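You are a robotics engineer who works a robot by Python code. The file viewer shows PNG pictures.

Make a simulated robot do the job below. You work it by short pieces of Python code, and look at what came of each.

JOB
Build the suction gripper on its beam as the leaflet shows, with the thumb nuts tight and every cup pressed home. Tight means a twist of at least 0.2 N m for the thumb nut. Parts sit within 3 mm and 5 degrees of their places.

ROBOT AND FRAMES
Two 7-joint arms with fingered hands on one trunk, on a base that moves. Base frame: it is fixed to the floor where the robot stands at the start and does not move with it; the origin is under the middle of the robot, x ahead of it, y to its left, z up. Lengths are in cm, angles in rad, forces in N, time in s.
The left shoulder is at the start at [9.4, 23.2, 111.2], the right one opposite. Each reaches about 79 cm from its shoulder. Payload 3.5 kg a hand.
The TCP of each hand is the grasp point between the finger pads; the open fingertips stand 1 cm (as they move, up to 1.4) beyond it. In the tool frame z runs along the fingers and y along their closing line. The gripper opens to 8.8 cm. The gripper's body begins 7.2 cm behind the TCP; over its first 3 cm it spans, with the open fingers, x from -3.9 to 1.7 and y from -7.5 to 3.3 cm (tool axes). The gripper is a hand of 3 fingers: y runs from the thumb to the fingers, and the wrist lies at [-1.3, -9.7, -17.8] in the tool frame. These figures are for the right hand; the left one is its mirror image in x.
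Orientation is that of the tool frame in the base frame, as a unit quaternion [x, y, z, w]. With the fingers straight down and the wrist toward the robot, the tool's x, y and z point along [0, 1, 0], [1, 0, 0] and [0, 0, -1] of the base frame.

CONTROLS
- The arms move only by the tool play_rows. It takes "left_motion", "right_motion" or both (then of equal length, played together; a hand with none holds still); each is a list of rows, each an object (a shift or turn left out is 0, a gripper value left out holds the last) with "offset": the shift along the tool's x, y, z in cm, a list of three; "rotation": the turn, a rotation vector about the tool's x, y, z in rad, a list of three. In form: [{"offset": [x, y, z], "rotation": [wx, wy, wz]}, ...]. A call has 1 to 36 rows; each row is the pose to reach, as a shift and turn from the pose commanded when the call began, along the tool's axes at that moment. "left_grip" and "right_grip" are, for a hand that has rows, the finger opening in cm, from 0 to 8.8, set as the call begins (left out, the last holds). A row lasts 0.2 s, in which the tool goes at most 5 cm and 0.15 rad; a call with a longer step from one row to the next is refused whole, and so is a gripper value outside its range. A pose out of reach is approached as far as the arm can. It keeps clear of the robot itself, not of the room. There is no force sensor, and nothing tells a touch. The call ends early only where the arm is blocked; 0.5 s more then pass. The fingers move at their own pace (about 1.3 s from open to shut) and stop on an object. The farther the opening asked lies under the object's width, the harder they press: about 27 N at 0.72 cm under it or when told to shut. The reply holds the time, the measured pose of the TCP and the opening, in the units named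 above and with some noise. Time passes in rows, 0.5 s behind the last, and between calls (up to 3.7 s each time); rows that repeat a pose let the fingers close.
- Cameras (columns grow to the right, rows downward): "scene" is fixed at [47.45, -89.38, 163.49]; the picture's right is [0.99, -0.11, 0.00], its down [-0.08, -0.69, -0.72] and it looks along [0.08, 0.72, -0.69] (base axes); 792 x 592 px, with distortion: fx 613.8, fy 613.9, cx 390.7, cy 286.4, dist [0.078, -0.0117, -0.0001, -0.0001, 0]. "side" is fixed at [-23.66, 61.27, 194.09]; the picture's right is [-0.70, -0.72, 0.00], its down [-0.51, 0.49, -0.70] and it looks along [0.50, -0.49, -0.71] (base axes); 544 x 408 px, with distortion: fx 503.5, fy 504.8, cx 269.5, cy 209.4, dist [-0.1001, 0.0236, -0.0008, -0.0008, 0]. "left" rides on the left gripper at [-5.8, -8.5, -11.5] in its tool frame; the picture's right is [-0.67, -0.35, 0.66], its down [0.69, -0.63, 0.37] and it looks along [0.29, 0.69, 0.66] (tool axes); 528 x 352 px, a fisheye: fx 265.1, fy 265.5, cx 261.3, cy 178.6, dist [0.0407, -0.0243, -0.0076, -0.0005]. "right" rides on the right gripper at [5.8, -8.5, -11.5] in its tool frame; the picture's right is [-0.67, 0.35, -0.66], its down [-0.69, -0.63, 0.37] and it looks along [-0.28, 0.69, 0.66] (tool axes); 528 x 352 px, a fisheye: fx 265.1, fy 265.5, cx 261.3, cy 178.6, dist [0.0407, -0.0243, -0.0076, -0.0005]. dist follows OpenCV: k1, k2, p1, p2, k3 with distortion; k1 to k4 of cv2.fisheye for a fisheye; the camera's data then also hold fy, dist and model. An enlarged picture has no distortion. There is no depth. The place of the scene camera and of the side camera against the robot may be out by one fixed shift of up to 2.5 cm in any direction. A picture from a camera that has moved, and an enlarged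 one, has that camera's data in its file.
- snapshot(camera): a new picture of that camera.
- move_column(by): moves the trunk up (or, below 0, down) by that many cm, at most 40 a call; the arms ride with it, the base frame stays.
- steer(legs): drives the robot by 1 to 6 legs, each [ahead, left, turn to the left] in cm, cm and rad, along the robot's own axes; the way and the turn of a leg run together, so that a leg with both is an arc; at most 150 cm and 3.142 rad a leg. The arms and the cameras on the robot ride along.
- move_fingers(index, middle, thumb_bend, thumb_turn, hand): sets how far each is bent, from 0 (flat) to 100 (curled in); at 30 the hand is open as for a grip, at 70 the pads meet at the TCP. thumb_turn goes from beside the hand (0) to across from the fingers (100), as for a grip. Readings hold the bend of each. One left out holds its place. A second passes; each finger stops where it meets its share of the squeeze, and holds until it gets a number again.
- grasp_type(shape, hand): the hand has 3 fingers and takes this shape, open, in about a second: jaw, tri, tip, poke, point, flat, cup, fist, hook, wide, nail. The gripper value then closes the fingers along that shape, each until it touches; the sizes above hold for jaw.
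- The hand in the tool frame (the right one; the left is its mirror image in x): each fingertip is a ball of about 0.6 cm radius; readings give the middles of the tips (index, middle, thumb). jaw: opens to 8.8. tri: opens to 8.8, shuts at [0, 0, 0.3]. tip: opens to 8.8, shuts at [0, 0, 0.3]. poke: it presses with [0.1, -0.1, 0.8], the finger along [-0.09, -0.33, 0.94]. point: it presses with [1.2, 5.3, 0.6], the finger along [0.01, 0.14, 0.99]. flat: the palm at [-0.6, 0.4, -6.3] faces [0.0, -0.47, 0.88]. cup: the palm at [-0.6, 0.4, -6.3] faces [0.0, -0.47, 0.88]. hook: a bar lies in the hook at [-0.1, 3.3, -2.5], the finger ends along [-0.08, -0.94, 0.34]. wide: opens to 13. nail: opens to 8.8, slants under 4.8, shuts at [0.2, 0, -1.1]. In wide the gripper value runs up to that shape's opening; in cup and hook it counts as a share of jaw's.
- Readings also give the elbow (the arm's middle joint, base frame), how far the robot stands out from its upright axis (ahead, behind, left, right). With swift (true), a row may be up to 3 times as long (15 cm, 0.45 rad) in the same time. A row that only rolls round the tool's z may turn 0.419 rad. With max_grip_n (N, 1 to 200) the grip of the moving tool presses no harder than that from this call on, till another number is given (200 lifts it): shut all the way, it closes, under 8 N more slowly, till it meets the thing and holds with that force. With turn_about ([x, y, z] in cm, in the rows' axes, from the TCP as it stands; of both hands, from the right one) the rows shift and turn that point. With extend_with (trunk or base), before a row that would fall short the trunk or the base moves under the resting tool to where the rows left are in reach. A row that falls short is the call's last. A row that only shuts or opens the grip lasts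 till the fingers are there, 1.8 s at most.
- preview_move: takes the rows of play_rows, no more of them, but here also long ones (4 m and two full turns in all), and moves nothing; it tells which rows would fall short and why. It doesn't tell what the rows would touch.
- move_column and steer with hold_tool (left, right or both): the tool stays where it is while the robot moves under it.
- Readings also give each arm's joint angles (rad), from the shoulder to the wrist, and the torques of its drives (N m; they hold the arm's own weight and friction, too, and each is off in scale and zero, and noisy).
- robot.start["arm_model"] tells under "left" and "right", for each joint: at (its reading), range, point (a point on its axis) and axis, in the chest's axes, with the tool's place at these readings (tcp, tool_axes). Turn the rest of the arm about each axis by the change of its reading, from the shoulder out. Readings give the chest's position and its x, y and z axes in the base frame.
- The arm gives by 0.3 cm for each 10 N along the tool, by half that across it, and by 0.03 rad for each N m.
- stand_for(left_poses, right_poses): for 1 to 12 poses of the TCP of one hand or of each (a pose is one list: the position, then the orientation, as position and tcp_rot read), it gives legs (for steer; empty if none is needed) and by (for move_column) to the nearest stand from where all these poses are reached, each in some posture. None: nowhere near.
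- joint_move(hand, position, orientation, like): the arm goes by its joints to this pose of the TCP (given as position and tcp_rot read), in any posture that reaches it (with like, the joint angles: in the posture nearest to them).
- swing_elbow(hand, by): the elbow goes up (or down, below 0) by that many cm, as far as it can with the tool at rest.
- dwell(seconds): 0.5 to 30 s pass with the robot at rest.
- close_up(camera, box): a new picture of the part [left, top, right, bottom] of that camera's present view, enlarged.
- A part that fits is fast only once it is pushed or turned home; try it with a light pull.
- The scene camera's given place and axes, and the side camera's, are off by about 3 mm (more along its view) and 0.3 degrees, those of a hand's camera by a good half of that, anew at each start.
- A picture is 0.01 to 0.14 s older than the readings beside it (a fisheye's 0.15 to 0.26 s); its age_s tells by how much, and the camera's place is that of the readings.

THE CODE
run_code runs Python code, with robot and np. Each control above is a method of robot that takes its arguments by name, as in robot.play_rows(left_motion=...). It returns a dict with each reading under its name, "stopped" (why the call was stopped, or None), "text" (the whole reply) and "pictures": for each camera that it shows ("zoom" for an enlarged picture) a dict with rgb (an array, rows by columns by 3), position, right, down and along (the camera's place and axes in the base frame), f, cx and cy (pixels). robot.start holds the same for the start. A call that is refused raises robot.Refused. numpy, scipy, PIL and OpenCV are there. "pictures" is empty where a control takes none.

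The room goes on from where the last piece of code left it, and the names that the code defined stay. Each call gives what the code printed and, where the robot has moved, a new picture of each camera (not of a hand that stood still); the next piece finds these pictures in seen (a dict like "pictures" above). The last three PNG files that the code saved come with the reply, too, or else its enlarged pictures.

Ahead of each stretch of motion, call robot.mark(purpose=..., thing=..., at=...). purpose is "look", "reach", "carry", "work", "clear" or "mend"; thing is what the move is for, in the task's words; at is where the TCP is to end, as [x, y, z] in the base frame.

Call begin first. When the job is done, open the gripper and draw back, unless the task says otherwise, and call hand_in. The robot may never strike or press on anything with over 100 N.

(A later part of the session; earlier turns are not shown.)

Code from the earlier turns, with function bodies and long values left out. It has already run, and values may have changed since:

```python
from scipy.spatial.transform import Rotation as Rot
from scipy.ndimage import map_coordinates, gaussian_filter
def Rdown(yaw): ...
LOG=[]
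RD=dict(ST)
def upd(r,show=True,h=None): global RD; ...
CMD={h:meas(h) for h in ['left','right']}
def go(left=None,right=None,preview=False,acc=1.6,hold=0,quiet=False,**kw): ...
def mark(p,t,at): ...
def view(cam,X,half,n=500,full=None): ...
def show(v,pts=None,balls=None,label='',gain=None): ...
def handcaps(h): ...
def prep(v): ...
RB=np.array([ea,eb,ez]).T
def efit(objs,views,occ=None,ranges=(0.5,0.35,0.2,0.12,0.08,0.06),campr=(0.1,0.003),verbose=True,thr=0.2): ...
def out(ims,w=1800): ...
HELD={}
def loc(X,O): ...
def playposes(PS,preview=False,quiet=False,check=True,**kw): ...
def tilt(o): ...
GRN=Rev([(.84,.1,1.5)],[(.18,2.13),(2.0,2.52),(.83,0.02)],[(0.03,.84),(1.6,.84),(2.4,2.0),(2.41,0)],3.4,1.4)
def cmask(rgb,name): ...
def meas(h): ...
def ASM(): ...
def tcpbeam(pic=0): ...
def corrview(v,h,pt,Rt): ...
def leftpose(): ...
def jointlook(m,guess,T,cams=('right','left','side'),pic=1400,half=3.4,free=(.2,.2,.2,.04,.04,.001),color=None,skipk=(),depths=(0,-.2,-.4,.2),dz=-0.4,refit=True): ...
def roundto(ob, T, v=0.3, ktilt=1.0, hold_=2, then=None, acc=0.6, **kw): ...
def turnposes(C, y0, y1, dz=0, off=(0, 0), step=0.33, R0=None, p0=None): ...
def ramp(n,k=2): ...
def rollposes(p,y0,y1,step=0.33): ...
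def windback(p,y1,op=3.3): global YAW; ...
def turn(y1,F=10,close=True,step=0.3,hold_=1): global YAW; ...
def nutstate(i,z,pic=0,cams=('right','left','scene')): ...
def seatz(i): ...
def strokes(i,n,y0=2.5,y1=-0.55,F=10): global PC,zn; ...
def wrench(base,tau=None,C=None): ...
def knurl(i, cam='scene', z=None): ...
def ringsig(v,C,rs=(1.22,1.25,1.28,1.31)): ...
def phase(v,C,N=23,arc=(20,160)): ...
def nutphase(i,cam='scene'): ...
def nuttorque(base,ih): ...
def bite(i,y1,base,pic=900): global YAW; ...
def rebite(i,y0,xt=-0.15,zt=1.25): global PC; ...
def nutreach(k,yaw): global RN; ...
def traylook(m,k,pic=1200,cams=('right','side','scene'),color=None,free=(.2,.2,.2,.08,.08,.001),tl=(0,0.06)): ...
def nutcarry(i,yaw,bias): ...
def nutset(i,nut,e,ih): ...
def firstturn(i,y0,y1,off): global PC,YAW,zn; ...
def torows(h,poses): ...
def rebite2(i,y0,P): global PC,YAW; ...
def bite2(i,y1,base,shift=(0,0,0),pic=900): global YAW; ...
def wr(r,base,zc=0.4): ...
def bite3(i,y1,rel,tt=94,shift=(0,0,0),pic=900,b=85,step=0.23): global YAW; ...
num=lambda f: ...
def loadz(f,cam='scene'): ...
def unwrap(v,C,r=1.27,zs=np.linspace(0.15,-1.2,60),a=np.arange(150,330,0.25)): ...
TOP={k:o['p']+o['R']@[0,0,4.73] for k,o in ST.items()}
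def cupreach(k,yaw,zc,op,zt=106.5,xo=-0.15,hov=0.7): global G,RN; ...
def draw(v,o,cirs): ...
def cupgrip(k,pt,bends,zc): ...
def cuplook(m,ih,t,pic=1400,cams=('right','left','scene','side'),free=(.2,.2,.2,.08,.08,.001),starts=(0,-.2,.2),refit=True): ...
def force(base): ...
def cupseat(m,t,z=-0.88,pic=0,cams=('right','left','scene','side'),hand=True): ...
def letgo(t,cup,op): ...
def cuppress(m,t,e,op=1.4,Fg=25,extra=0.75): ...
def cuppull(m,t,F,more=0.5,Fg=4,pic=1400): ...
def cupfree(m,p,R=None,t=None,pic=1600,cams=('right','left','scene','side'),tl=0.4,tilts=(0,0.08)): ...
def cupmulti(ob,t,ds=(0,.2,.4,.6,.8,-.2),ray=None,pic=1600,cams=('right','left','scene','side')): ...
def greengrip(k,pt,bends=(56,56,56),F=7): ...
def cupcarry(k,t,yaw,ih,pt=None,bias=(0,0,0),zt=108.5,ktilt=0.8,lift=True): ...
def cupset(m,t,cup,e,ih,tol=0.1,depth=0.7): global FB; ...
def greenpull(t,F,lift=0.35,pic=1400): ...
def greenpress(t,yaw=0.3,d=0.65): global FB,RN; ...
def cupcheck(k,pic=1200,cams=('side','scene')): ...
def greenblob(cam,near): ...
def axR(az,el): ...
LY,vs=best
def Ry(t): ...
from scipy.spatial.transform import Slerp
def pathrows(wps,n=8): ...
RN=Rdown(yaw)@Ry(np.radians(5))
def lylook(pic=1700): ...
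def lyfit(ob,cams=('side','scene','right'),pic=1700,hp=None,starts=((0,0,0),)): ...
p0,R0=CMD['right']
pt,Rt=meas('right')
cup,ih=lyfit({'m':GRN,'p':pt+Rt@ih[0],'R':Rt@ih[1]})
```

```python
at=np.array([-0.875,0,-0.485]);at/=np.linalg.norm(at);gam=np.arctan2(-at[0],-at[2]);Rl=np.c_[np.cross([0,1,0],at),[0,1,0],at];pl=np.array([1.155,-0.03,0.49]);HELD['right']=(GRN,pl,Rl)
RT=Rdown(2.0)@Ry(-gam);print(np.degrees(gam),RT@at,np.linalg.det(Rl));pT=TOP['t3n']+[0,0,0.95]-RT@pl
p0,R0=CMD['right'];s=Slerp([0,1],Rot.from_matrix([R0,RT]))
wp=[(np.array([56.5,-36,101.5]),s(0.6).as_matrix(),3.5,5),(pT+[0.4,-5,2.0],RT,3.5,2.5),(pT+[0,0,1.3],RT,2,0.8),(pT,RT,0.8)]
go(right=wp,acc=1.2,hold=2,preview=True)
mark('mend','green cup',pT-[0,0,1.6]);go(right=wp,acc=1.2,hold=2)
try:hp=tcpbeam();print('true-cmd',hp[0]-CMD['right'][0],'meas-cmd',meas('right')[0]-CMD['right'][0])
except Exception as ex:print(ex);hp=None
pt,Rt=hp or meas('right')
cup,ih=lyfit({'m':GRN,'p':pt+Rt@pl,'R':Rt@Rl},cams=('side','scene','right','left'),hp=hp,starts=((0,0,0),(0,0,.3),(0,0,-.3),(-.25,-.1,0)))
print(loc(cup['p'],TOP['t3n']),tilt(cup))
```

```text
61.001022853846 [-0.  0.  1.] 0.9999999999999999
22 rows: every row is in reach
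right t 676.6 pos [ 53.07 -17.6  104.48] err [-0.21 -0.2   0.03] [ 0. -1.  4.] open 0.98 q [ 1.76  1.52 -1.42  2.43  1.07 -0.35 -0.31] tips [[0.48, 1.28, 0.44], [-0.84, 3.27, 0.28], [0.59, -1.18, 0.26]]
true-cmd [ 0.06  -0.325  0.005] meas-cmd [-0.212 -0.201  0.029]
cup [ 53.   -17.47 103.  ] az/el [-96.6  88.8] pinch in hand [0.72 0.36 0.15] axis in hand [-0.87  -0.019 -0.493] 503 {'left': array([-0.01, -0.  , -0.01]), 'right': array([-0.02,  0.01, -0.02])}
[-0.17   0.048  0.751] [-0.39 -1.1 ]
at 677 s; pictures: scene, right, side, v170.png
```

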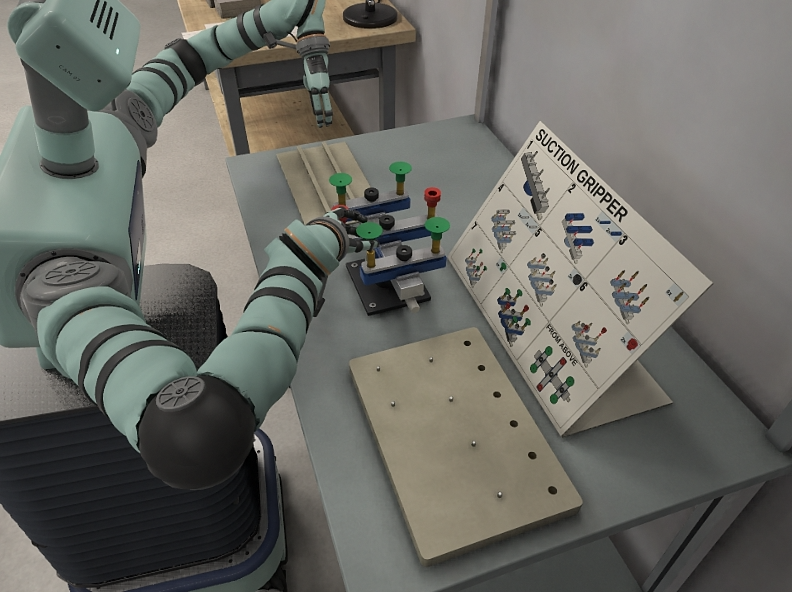

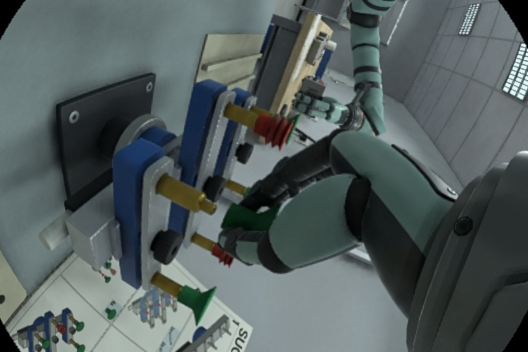

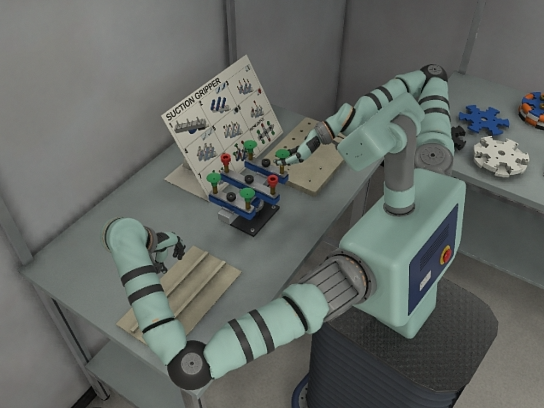

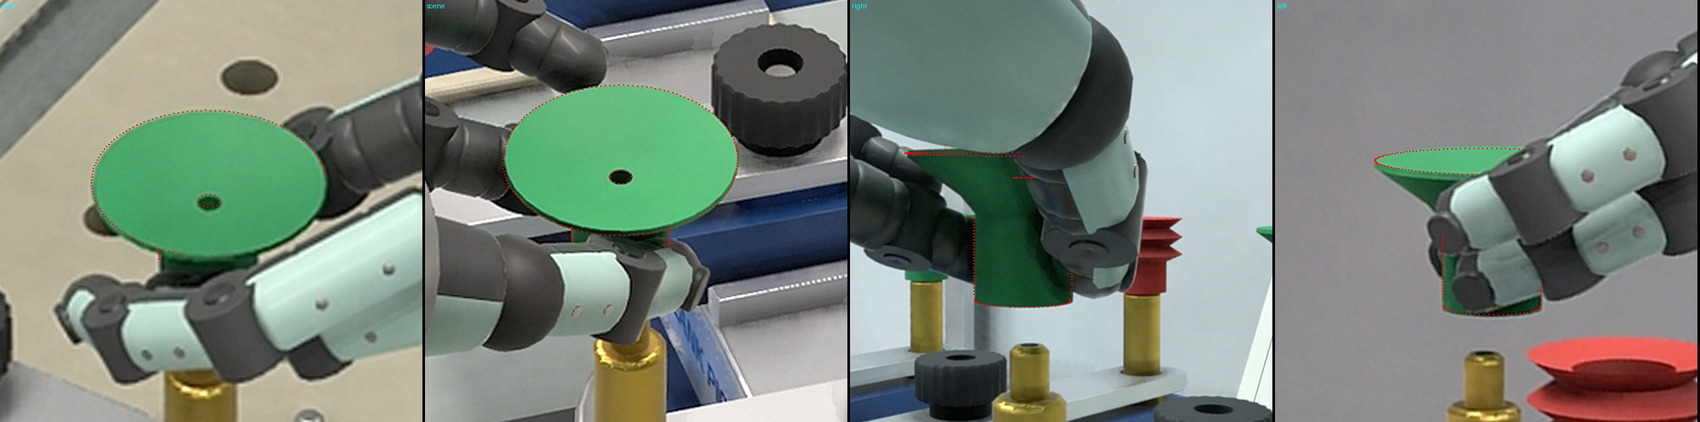

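```python
T=TOP['t3n']
def lystep(pic=0):
    global cup,ih
    hp=tcpbeam();pt,Rt=hp
    cup,ih=lyfit({'m':GRN,'p':pt+Rt@ih[0],'R':Rt@ih[1]},cams=('side','scene','right','left'),hp=hp,starts=((0,0,0),(0,0,.2),(0,0,-.2)),pic=pic);e=loc(cup['p'],T);print(e,tilt(cup));return e
e=loc(cup['p'],T);roundto(cup,T+[0,0,0.22]+RB@(e*[.15,.15,0]),ktilt=0.0);e=lystep()
if np.hypot(*e[:2])>0.14:roundto(cup,T+[0,0,0.2]+RB@(e*[.35,.35,0]),ktilt=0.0);e=lystep()
if np.hypot(*e[:2])<=0.14:
    roundto(cup,T+[0,0,0.08]+RB@(e*[.4,.4,0]),ktilt=0.0,then=(0.72,0.25));e=lystep(1700);print(RD['right_fingertips'])
```

```text
cup [ 53.15 -17.54 102.45] az/el [106.7  89.6] pinch in hand [0.46 0.11 0.05] axis in hand [-0.876  0.004 -0.482] 512 {'left': array([-0.01, -0.  , -0.  ]), 'right': array([-0.01,  0.01, -0.  ])}
[-0.036 -0.055  0.196] [-0.03  0.39]
cup [ 53.14 -17.49 101.68] az/el [-145.4   87.9] pinch in hand [0.6  0.2  0.18] axis in hand [-0.855 -0.012 -0.518] 537 {'left': array([-0.01, -0.  , -0.01]), 'right': array([ 0.  , -0.  ,  0.01])}
[-0.039 -0.005 -0.57 ] [-1.98 -0.79]
[[0.48, 1.28, 0.44], [-0.84, 3.27, 0.28], [0.59, -1.18, 0.26]]
at 679 s; pictures: scene, right, side, v171.png
```

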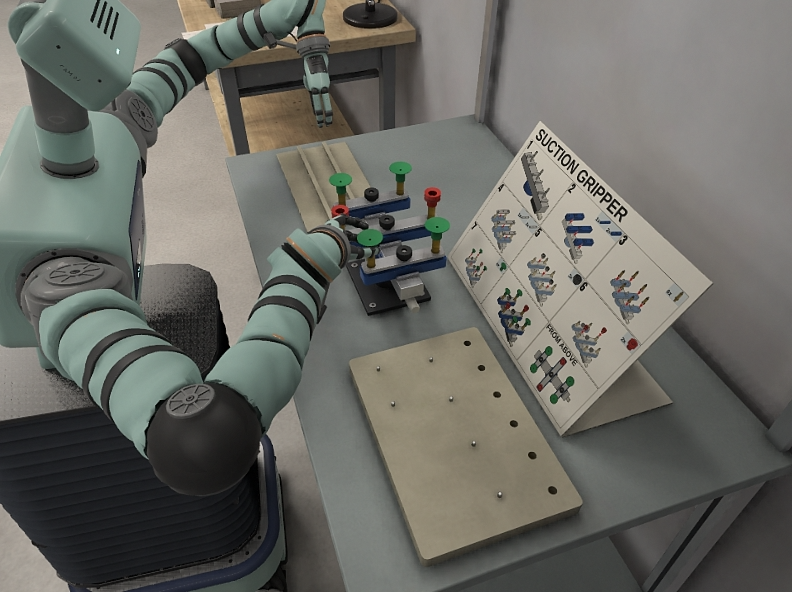

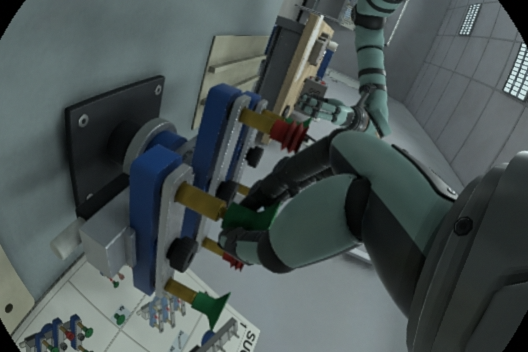

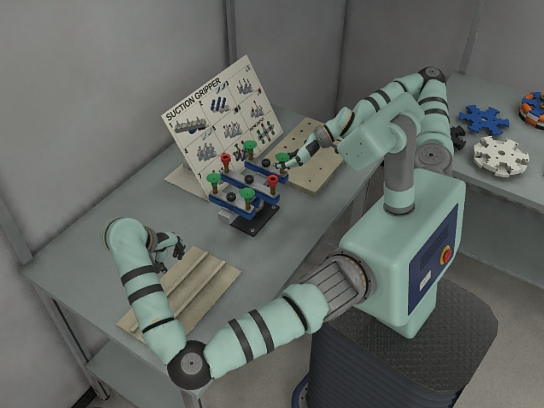

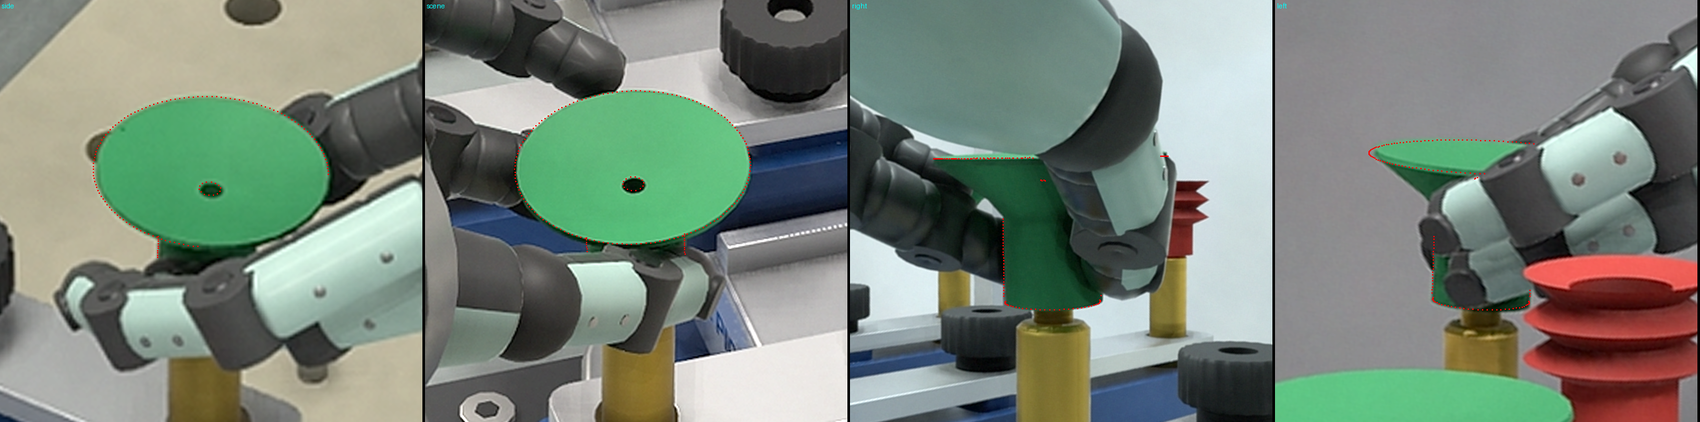

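```python
FB=np.mean([LOG[-1]['right_joint torques'],LOG[-2]['right_joint torques']],0);p0,R0=CMD['right'];mark('work','green cup',p0-[0,0,0.8])
playposes({'right':[(p0-[0,0,d],R0) for d in (0.1,0.28,0.48,0.66,0.8,0.85)]},max_grip_n=18,quiet=True)
F=force(FB);print('press',F,RD['right_fingertips']);cup,e=cupseat(GRN,'t3n',pic=1700)
```

```text
press [-0.9 -1.3 -2.6] [[0.48, 1.28, 0.44], [-0.84, 3.27, 0.28], [0.67, -1.23, 0.27]]
   cup [-0.025 -0.003 -0.897] tilt [-0.15  0.74] [416, 396, 218] 3 in hand [0.9  0.05 0.3 ] true-cmd [-0.12 -0.09  0.05]
at 681 s; pictures: scene, right, side, v172.png
```

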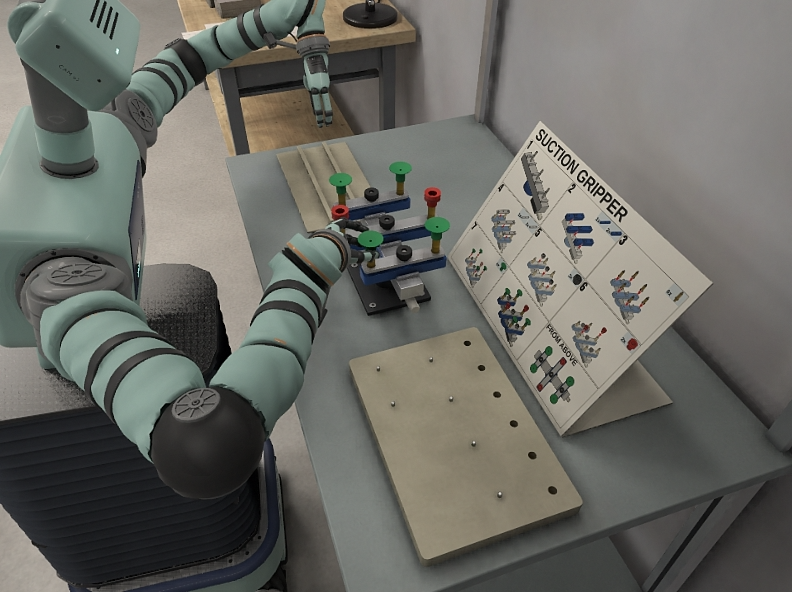

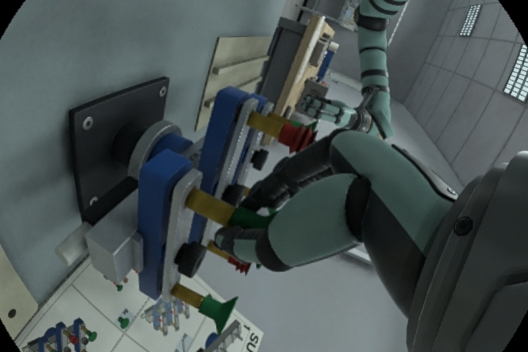

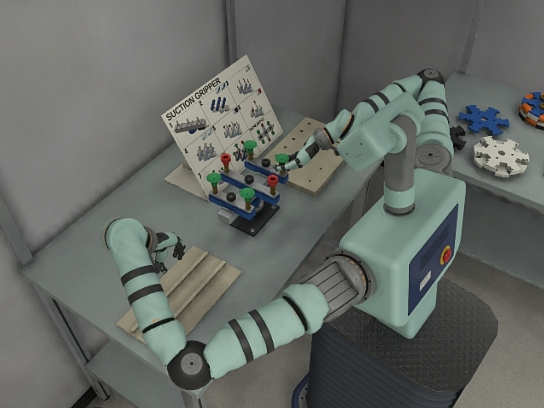

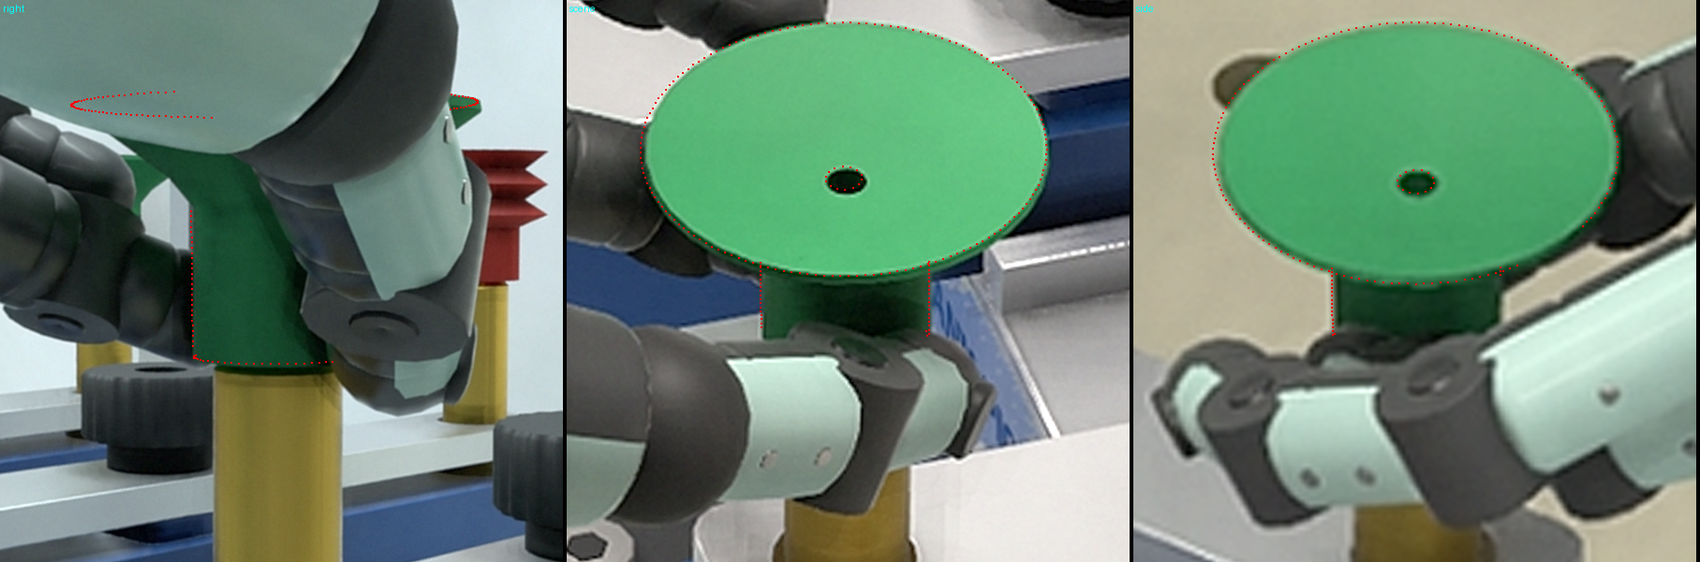

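```python
p1,R0=CMD['right'];B=np.array(RD['right_joint torques'])
playposes({'right':[(p1+[0,0,d],R0) for d in (0.15,0.35,0.52,0.62)]},quiet=True)
print('pull',force(FB),RD['right_fingertips']);cup,e=cupseat(GRN,'t3n',pic=1500)
```

```text
pull [ 0.1  0.2 -0.2] [[0.51, 1.18, 0.48], [-0.84, 3.27, 0.28], [0.67, -1.35, 0.2]]
   cup [-0.046 -0.021 -0.893] tilt [0.28 0.23] [380, 359, 200] 3 in hand [1.37 0.03 0.47] true-cmd [-0.07 -0.06 -0.07]
at 682 s; pictures: scene, right, side, v173.png
```

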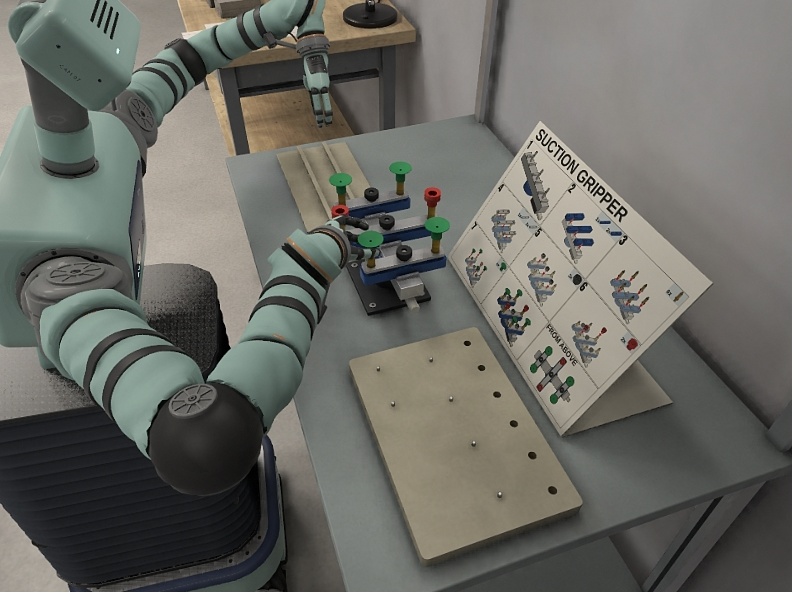

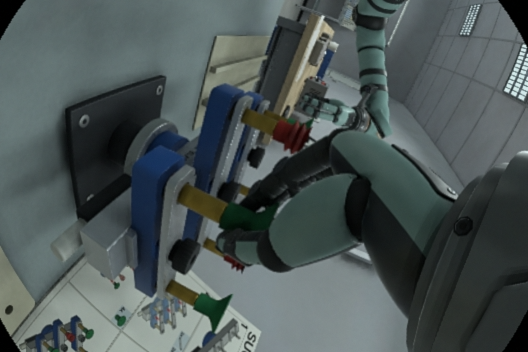

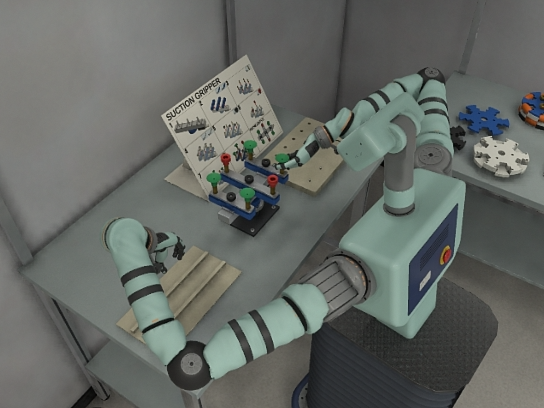

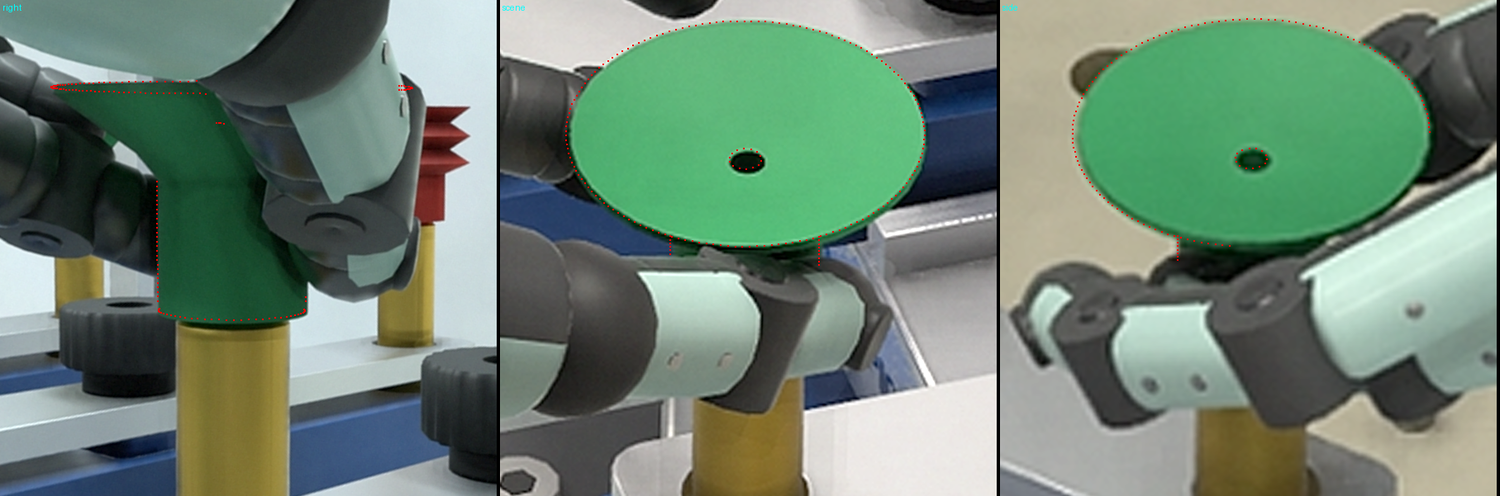

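```python
t='t3n';RN=Rdown(1.5);P=TOP[t]+[0,0,-0.89+3.55+0.55]-RN@np.array([-0.15,0,0]);mark('work','green cup',P-[0,0,1])
go(right=[(P,RN,1.5)],acc=1.0,preview=True)
upd(robot.move_fingers(index=47,thumb_bend=47,hand='right'));print(RD['right_fingertips'])
p0,R0=CMD['right']
go(right=[(P,RN,1.5)],acc=1.0,hold=1,right_grip=5.2,max_grip_n=10);FB=np.array(RD['right_joint torques'])
cup,e=cupseat(GRN,t,pic=1500)
```

```text
14 rows: every row is in reach
[[0.42, 3.04, 0.29], [-0.84, 3.27, 0.28], [0.5, -3.36, 0.27]]
right t 686.1 pos [ 52.92 -17.55 105.4 ] err [-0.11 -0.08 -0.06] [-2.  0.  3.] open 5.22 q [ 2.12  1.25 -1.59  1.92  2.54 -1.04 -0.16] tips [[0.48, 3.13, 0.36], [-0.9, 3.21, 0.32], [0.03, -3.31, 0.22]]
   cup [-0.019 -0.029 -0.921] tilt [-0.1   1.35] [640, 615, 165] 4 in hand [-0.37  0.19  3.91] true-cmd [-0.29 -0.2  -0.23]
at 686 s; pictures: scene, right, side, v174.png
```

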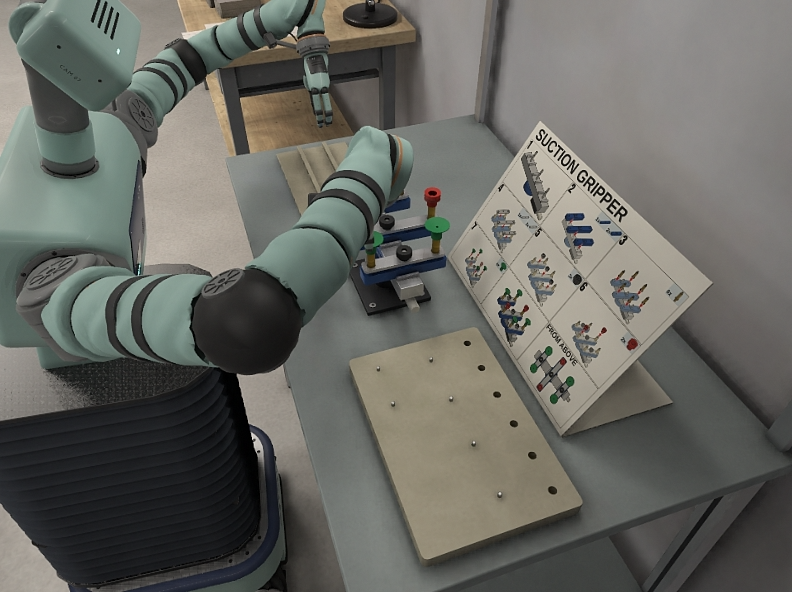

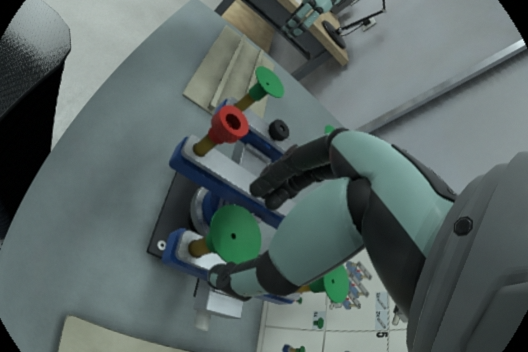

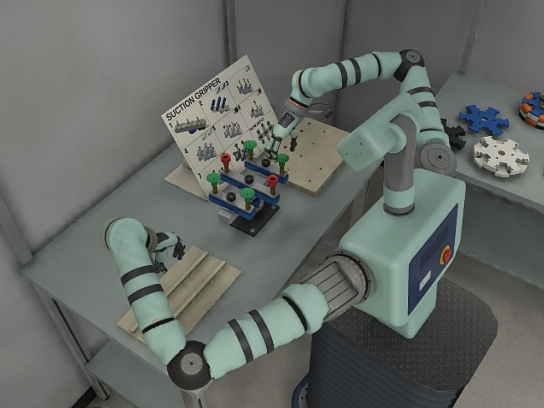

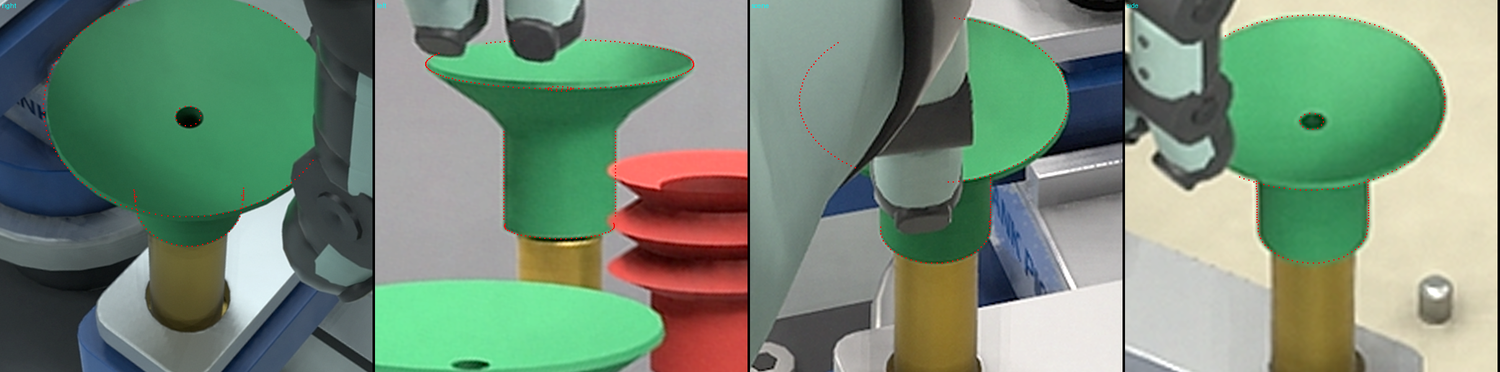

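```python
pt,Rt=tcpbeam();ih=Rt.T@(cup['p']-pt);p0=CMD['right'][0];p1=p0+RN@(ih-[-0.15,0,3.33])*[.8,.8,1];d=0.55
playposes({'right':[(p0+(p1-p0)*f,RN) for f in (0.05,0.2,0.45,0.75,1)]+[(p1-[0,0,d*f],RN) for f in (0.35,0.65,0.9,1)]},right_grip=0.5,max_grip_n=25,quiet=True)
F=force(FB);print('press',F,RD['right_fingertips']);cup,e=cupseat(GRN,t,pic=1400)
if e[2]<-0.87 and F[2]<-8:cup,e,F=greenpull(t,F,lift=0.4)
```

```text
press [  0.4   1.1 -15.1] [[0.53, 0.8, 0.28], [-0.91, 0.83, 0.35], [-0.03, -0.87, 0.23]]
   cup [-0.029 -0.007 -0.911] tilt [ 0.23 -0.67] [532, 555, 222] 4 in hand [-0.4   0.01  3.46] true-cmd [-0.48 -0.14  0.46]
   cup [-0.021 -0.027 -0.925] tilt [-0.04  1.14] [506, 498, 164] 3 in hand [-0.05  0.18  2.99] true-cmd [-0.24 -0.29  0.23]
pull [-0.1  0.2 -0.5] [[0.5, 2.24, 0.31], [-0.99, 2.26, 0.32], [0.01, -2.28, 0.21]] 3.33
   cup [-0.096  0.095 -0.441] tilt [ 2.09 -0.71] [136, 140, 145] 3 in hand [-0.04  0.29  2.42] true-cmd [-0.28 -0.42 -0.  ]
at 695 s; pictures: scene, right, side, v175.png, v176.png
```

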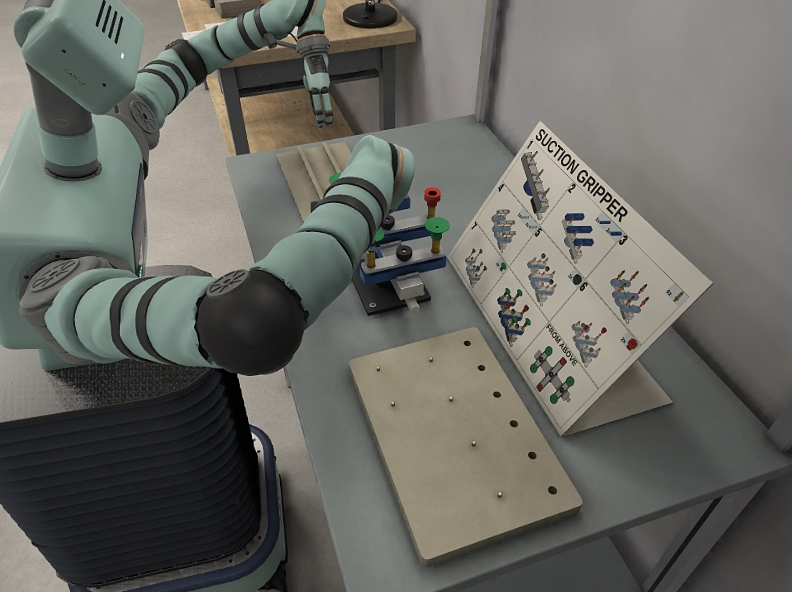

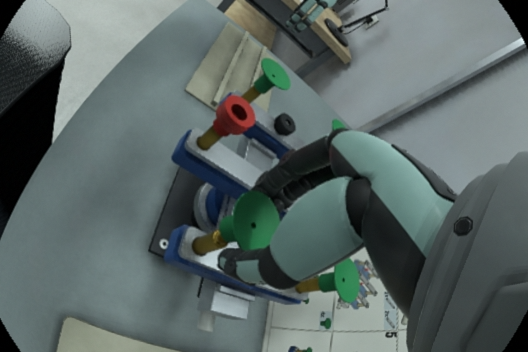

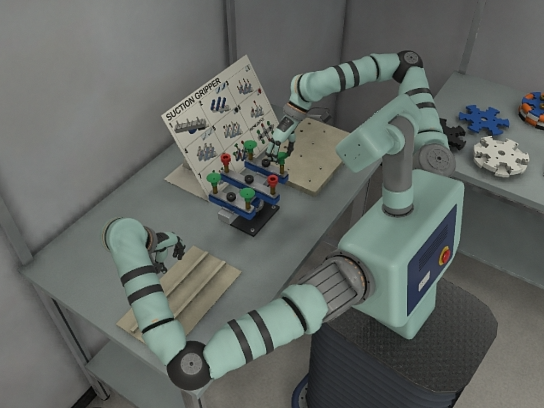

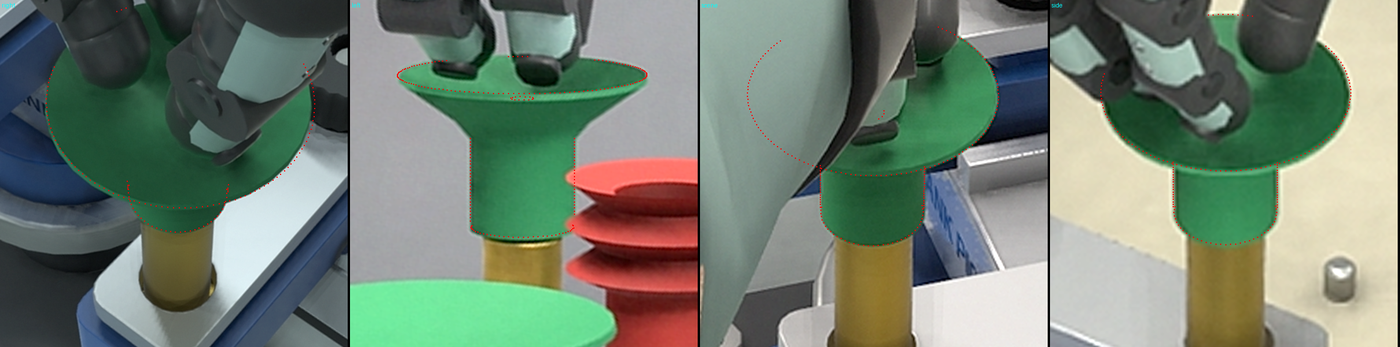

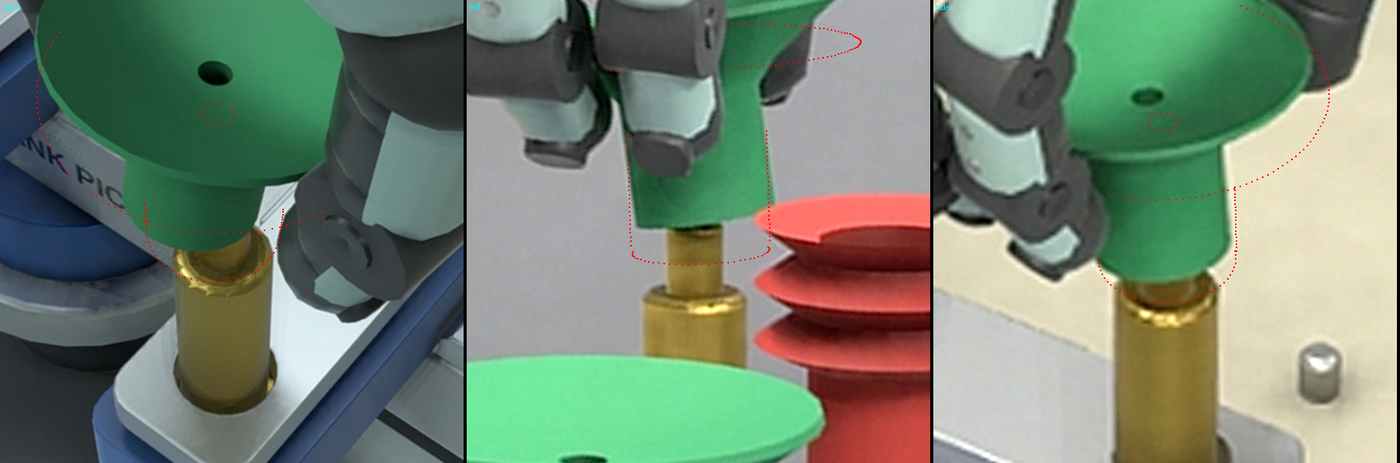

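```python
cup,e,ih=cupfree(GRN,TOP[t]+[0,0,0.05],None,t,tl=0.3,tilts=(0,0.08,0.16));print(RD['right_fingertips'])
```

```text
off [ 0.638 -0.012  0.639] tilt [-10.05   4.16] score 183 4 in hand [-0.78  0.4   1.35] [10.5  1.1] true-cmd [-0.28 -0.42 -0.  ]
[[0.5, 2.24, 0.31], [-0.99, 2.26, 0.32], [0.01, -2.28, 0.21]]
at 695 s; pictures: v177.png
```

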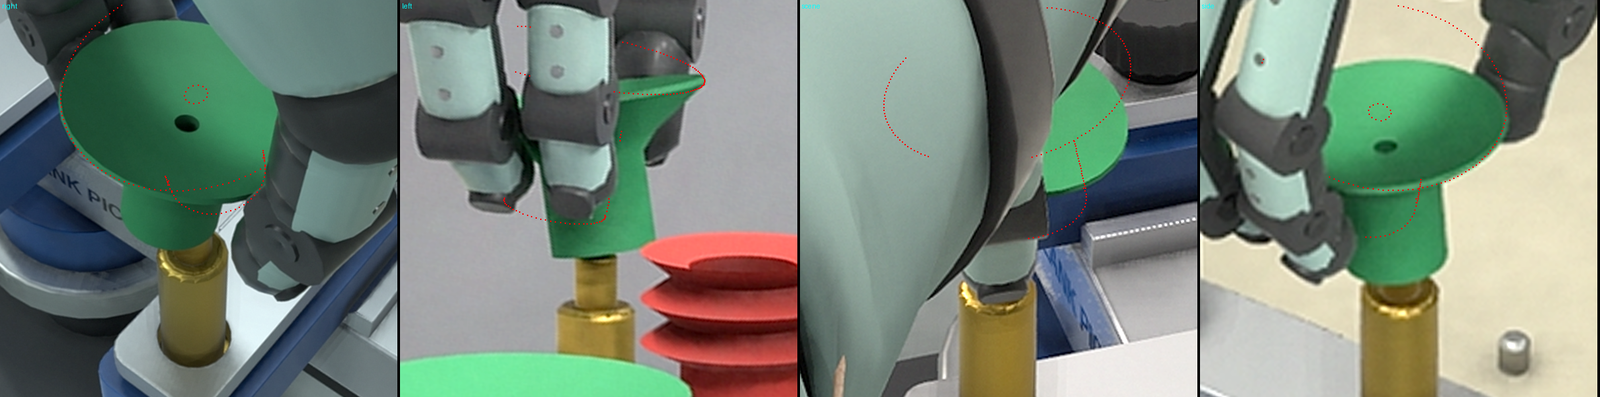

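```python
def greenfit(C,t,pic=1600,cams=('right','left','side','scene'),tl=(0,0.1,0.2)):
    pt,Rt=tcpbeam();V=[];rays=[]
    for c in cams:
        v=view(c,C,3.2,600)
        if c=='right':v=corrview(v,c,pt,Rt)
        if c=='left':v=corrview(v,c,*leftpose())
        g=cmask(v['rgb'],'green')
        if g[100:400,150:450].mean()>0.12:V.append(prep(v))
        if c!='left':
            L=np.log(v['rgb'].astype(float).mean(-1)+8);b=(gaussian_filter(L,22)-gaussian_filter(L,7))*(gaussian_filter(g,30)>0.8)
            j=np.unravel_index(b.argmax(),b.shape)
            if b.max()>0.25:
                d=v['along']+v['right']*(j[1]-v['cx'])/v['f']+v['down']*(j[0]-v['cy'])/v['f'];rays.append((v['position'],d/np.linalg.norm(d)));print(c,j,round(b.max(),2))
    A=sum(np.eye(3)-np.outer(d,d) for o,d in rays);H=np.linalg.solve(A,sum((np.eye(3)-np.outer(d,d))@o for o,d in rays));print('hole',loc(H,TOP[t]))
    occ=handcaps('right');occ[:,:3]+=pt-meas('right')[0];occ[:,3]*=0.8;best=None
    for k in tl:
        for a in (np.arange(6)*np.pi/3 if k else [0]):
            R=Rot.from_rotvec([k*np.cos(a),k*np.sin(a),0]).as_matrix()@RB;o={'m':GRN,'p':H-2.13*R[:,2],'R':R,'free':[.3,.3,.3,.1,.1,.001]}
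            vs,nu=efit([o],V,occ,ranges=(.2,.1,.06),campr=(.01,.0003),verbose=False,thr=0.14)
            if best is None or o['score']>best[0]['score']:best=(o,vs)
    ob,vs=best
    if pic:out([show(v,v['pts']) for v in vs],pic)
    e=loc(ob['p'],TOP[t]);ih=(Rt.T@(ob['p']-pt),Rt.T@ob['R'])
    print('off',e,'tilt',tilt(ob),'score',round(ob['score']),len(V),'in hand',ih[0].round(2),np.degrees(ih[1][:2,2]).round(1),'true-cmd',(pt-CMD['right'][0]).round(2));return ob,e,ih
cup,e,ih=greenfit(TOP[t]+[0,0,1.0],t)
```

```text
right (np.int64(193), np.int64(281)) 1.08
side (np.int64(226), np.int64(282)) 0.43
hole [0.09  0.214 2.131]
off [-0.169  0.372  0.045] tilt [ 7.41 -3.83] score 481 4 in hand [0.11 0.54 1.94] [-8.6 -1.6] true-cmd [-0.28 -0.42 -0.  ]
at 695 s; pictures: v178.png
```

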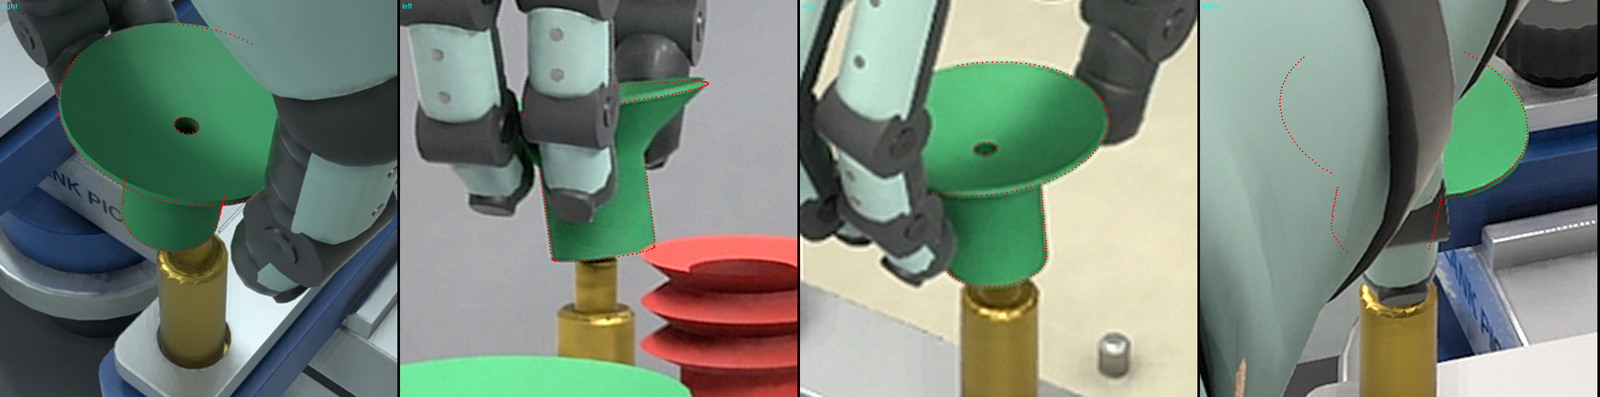

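```python
p0,R0=CMD['right'];mark('mend','green cup',p0+[0,0,0.7])
playposes({'right':[(p0+[0,0,d],R0) for d in (0,0,0.05,0.15,0.35,0.55,0.65,0.65,0.65)]},right_grip=2.8,max_grip_n=3,quiet=True);print(RD['right_fingertips'],RD['right_opening'])
cup,e,ih=greenfit(TOP[t]+[0,0,1.9],t)
```

```text
[[0.54, 1.93, 0.42], [-0.94, 1.93, 0.36], [0.05, -2.08, 0.17]] 2.81
right (np.int64(224), np.int64(273)) 1.07
side (np.int64(247), np.int64(299)) 0.36
hole [-0.165  0.278  2.885]
off [-0.343  0.607  0.819] tilt [ 6.57 -8.45] score 426 4 in hand [0.09 0.5  1.8 ] [-9.1 -6.3] true-cmd [-0.51 -0.2  -0.02]
at 698 s; pictures: scene, right, side, v179.png
```

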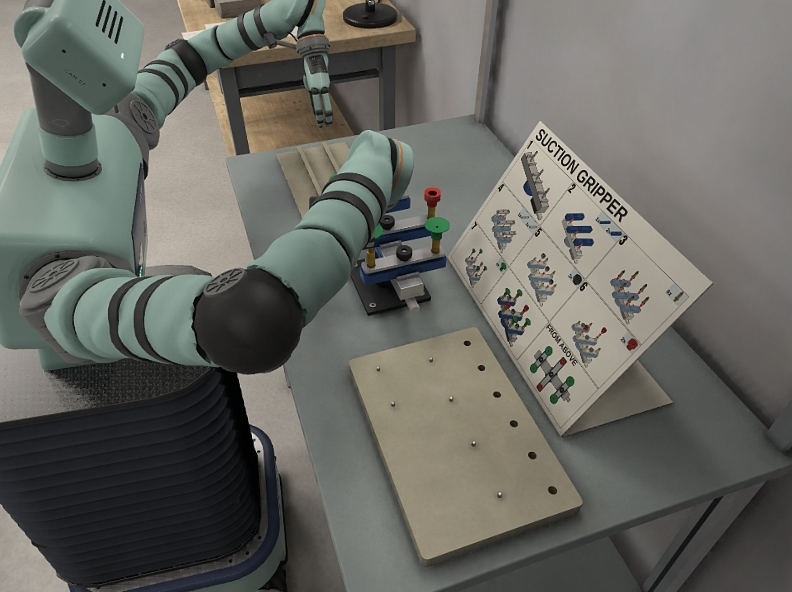

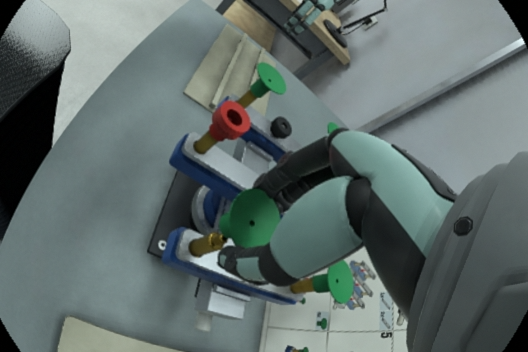

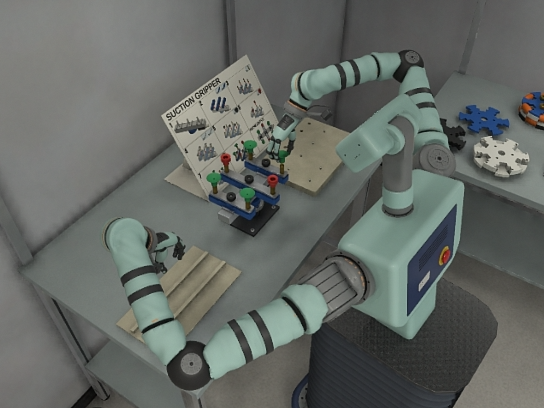

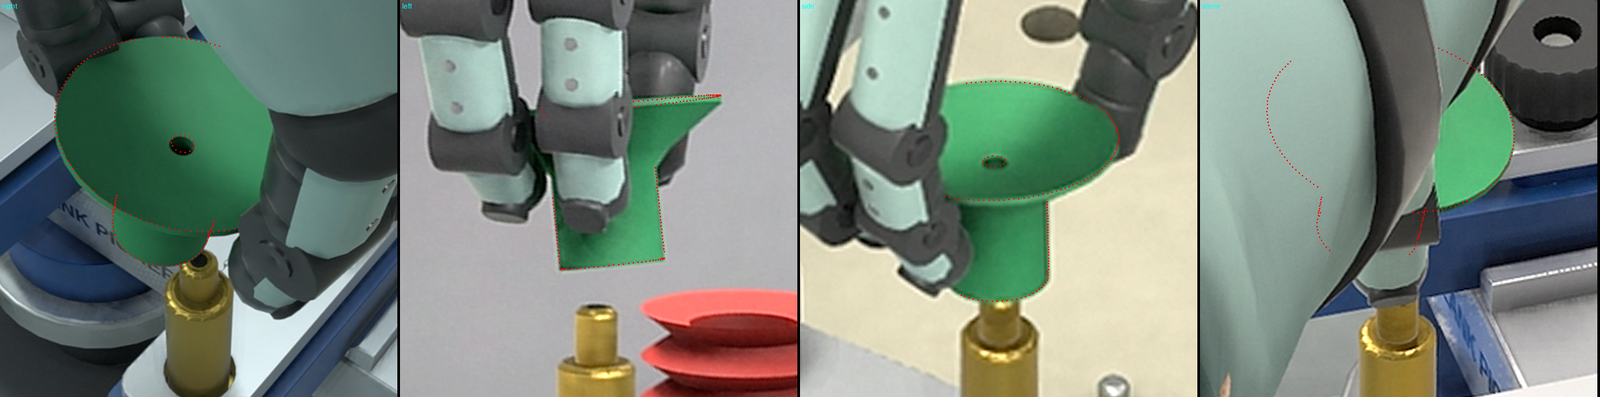

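```python
mark('mend','green cup',TOP[t]+[0,0,1.2])
roundto(cup,TOP[t]+[0,0,0.35],ktilt=1.0,acc=0.7)
cup,e,ih=greenfit(TOP[t]+[0,0,1.3],t,tl=(0,0.06))
```

```text
right (np.int64(220), np.int64(292)) 1.28
side (np.int64(212), np.int64(303)) 0.66
hole [ 0.01  -0.066  2.472]
off [ 0.043 -0.11   0.352] tilt [-0.51  1.75] score 511 4 in hand [0.32 0.62 1.86] [-8.1 -4.7] true-cmd [-0.24 -0.41  0.04]
at 699 s; pictures: scene, right, side, v180.png
```

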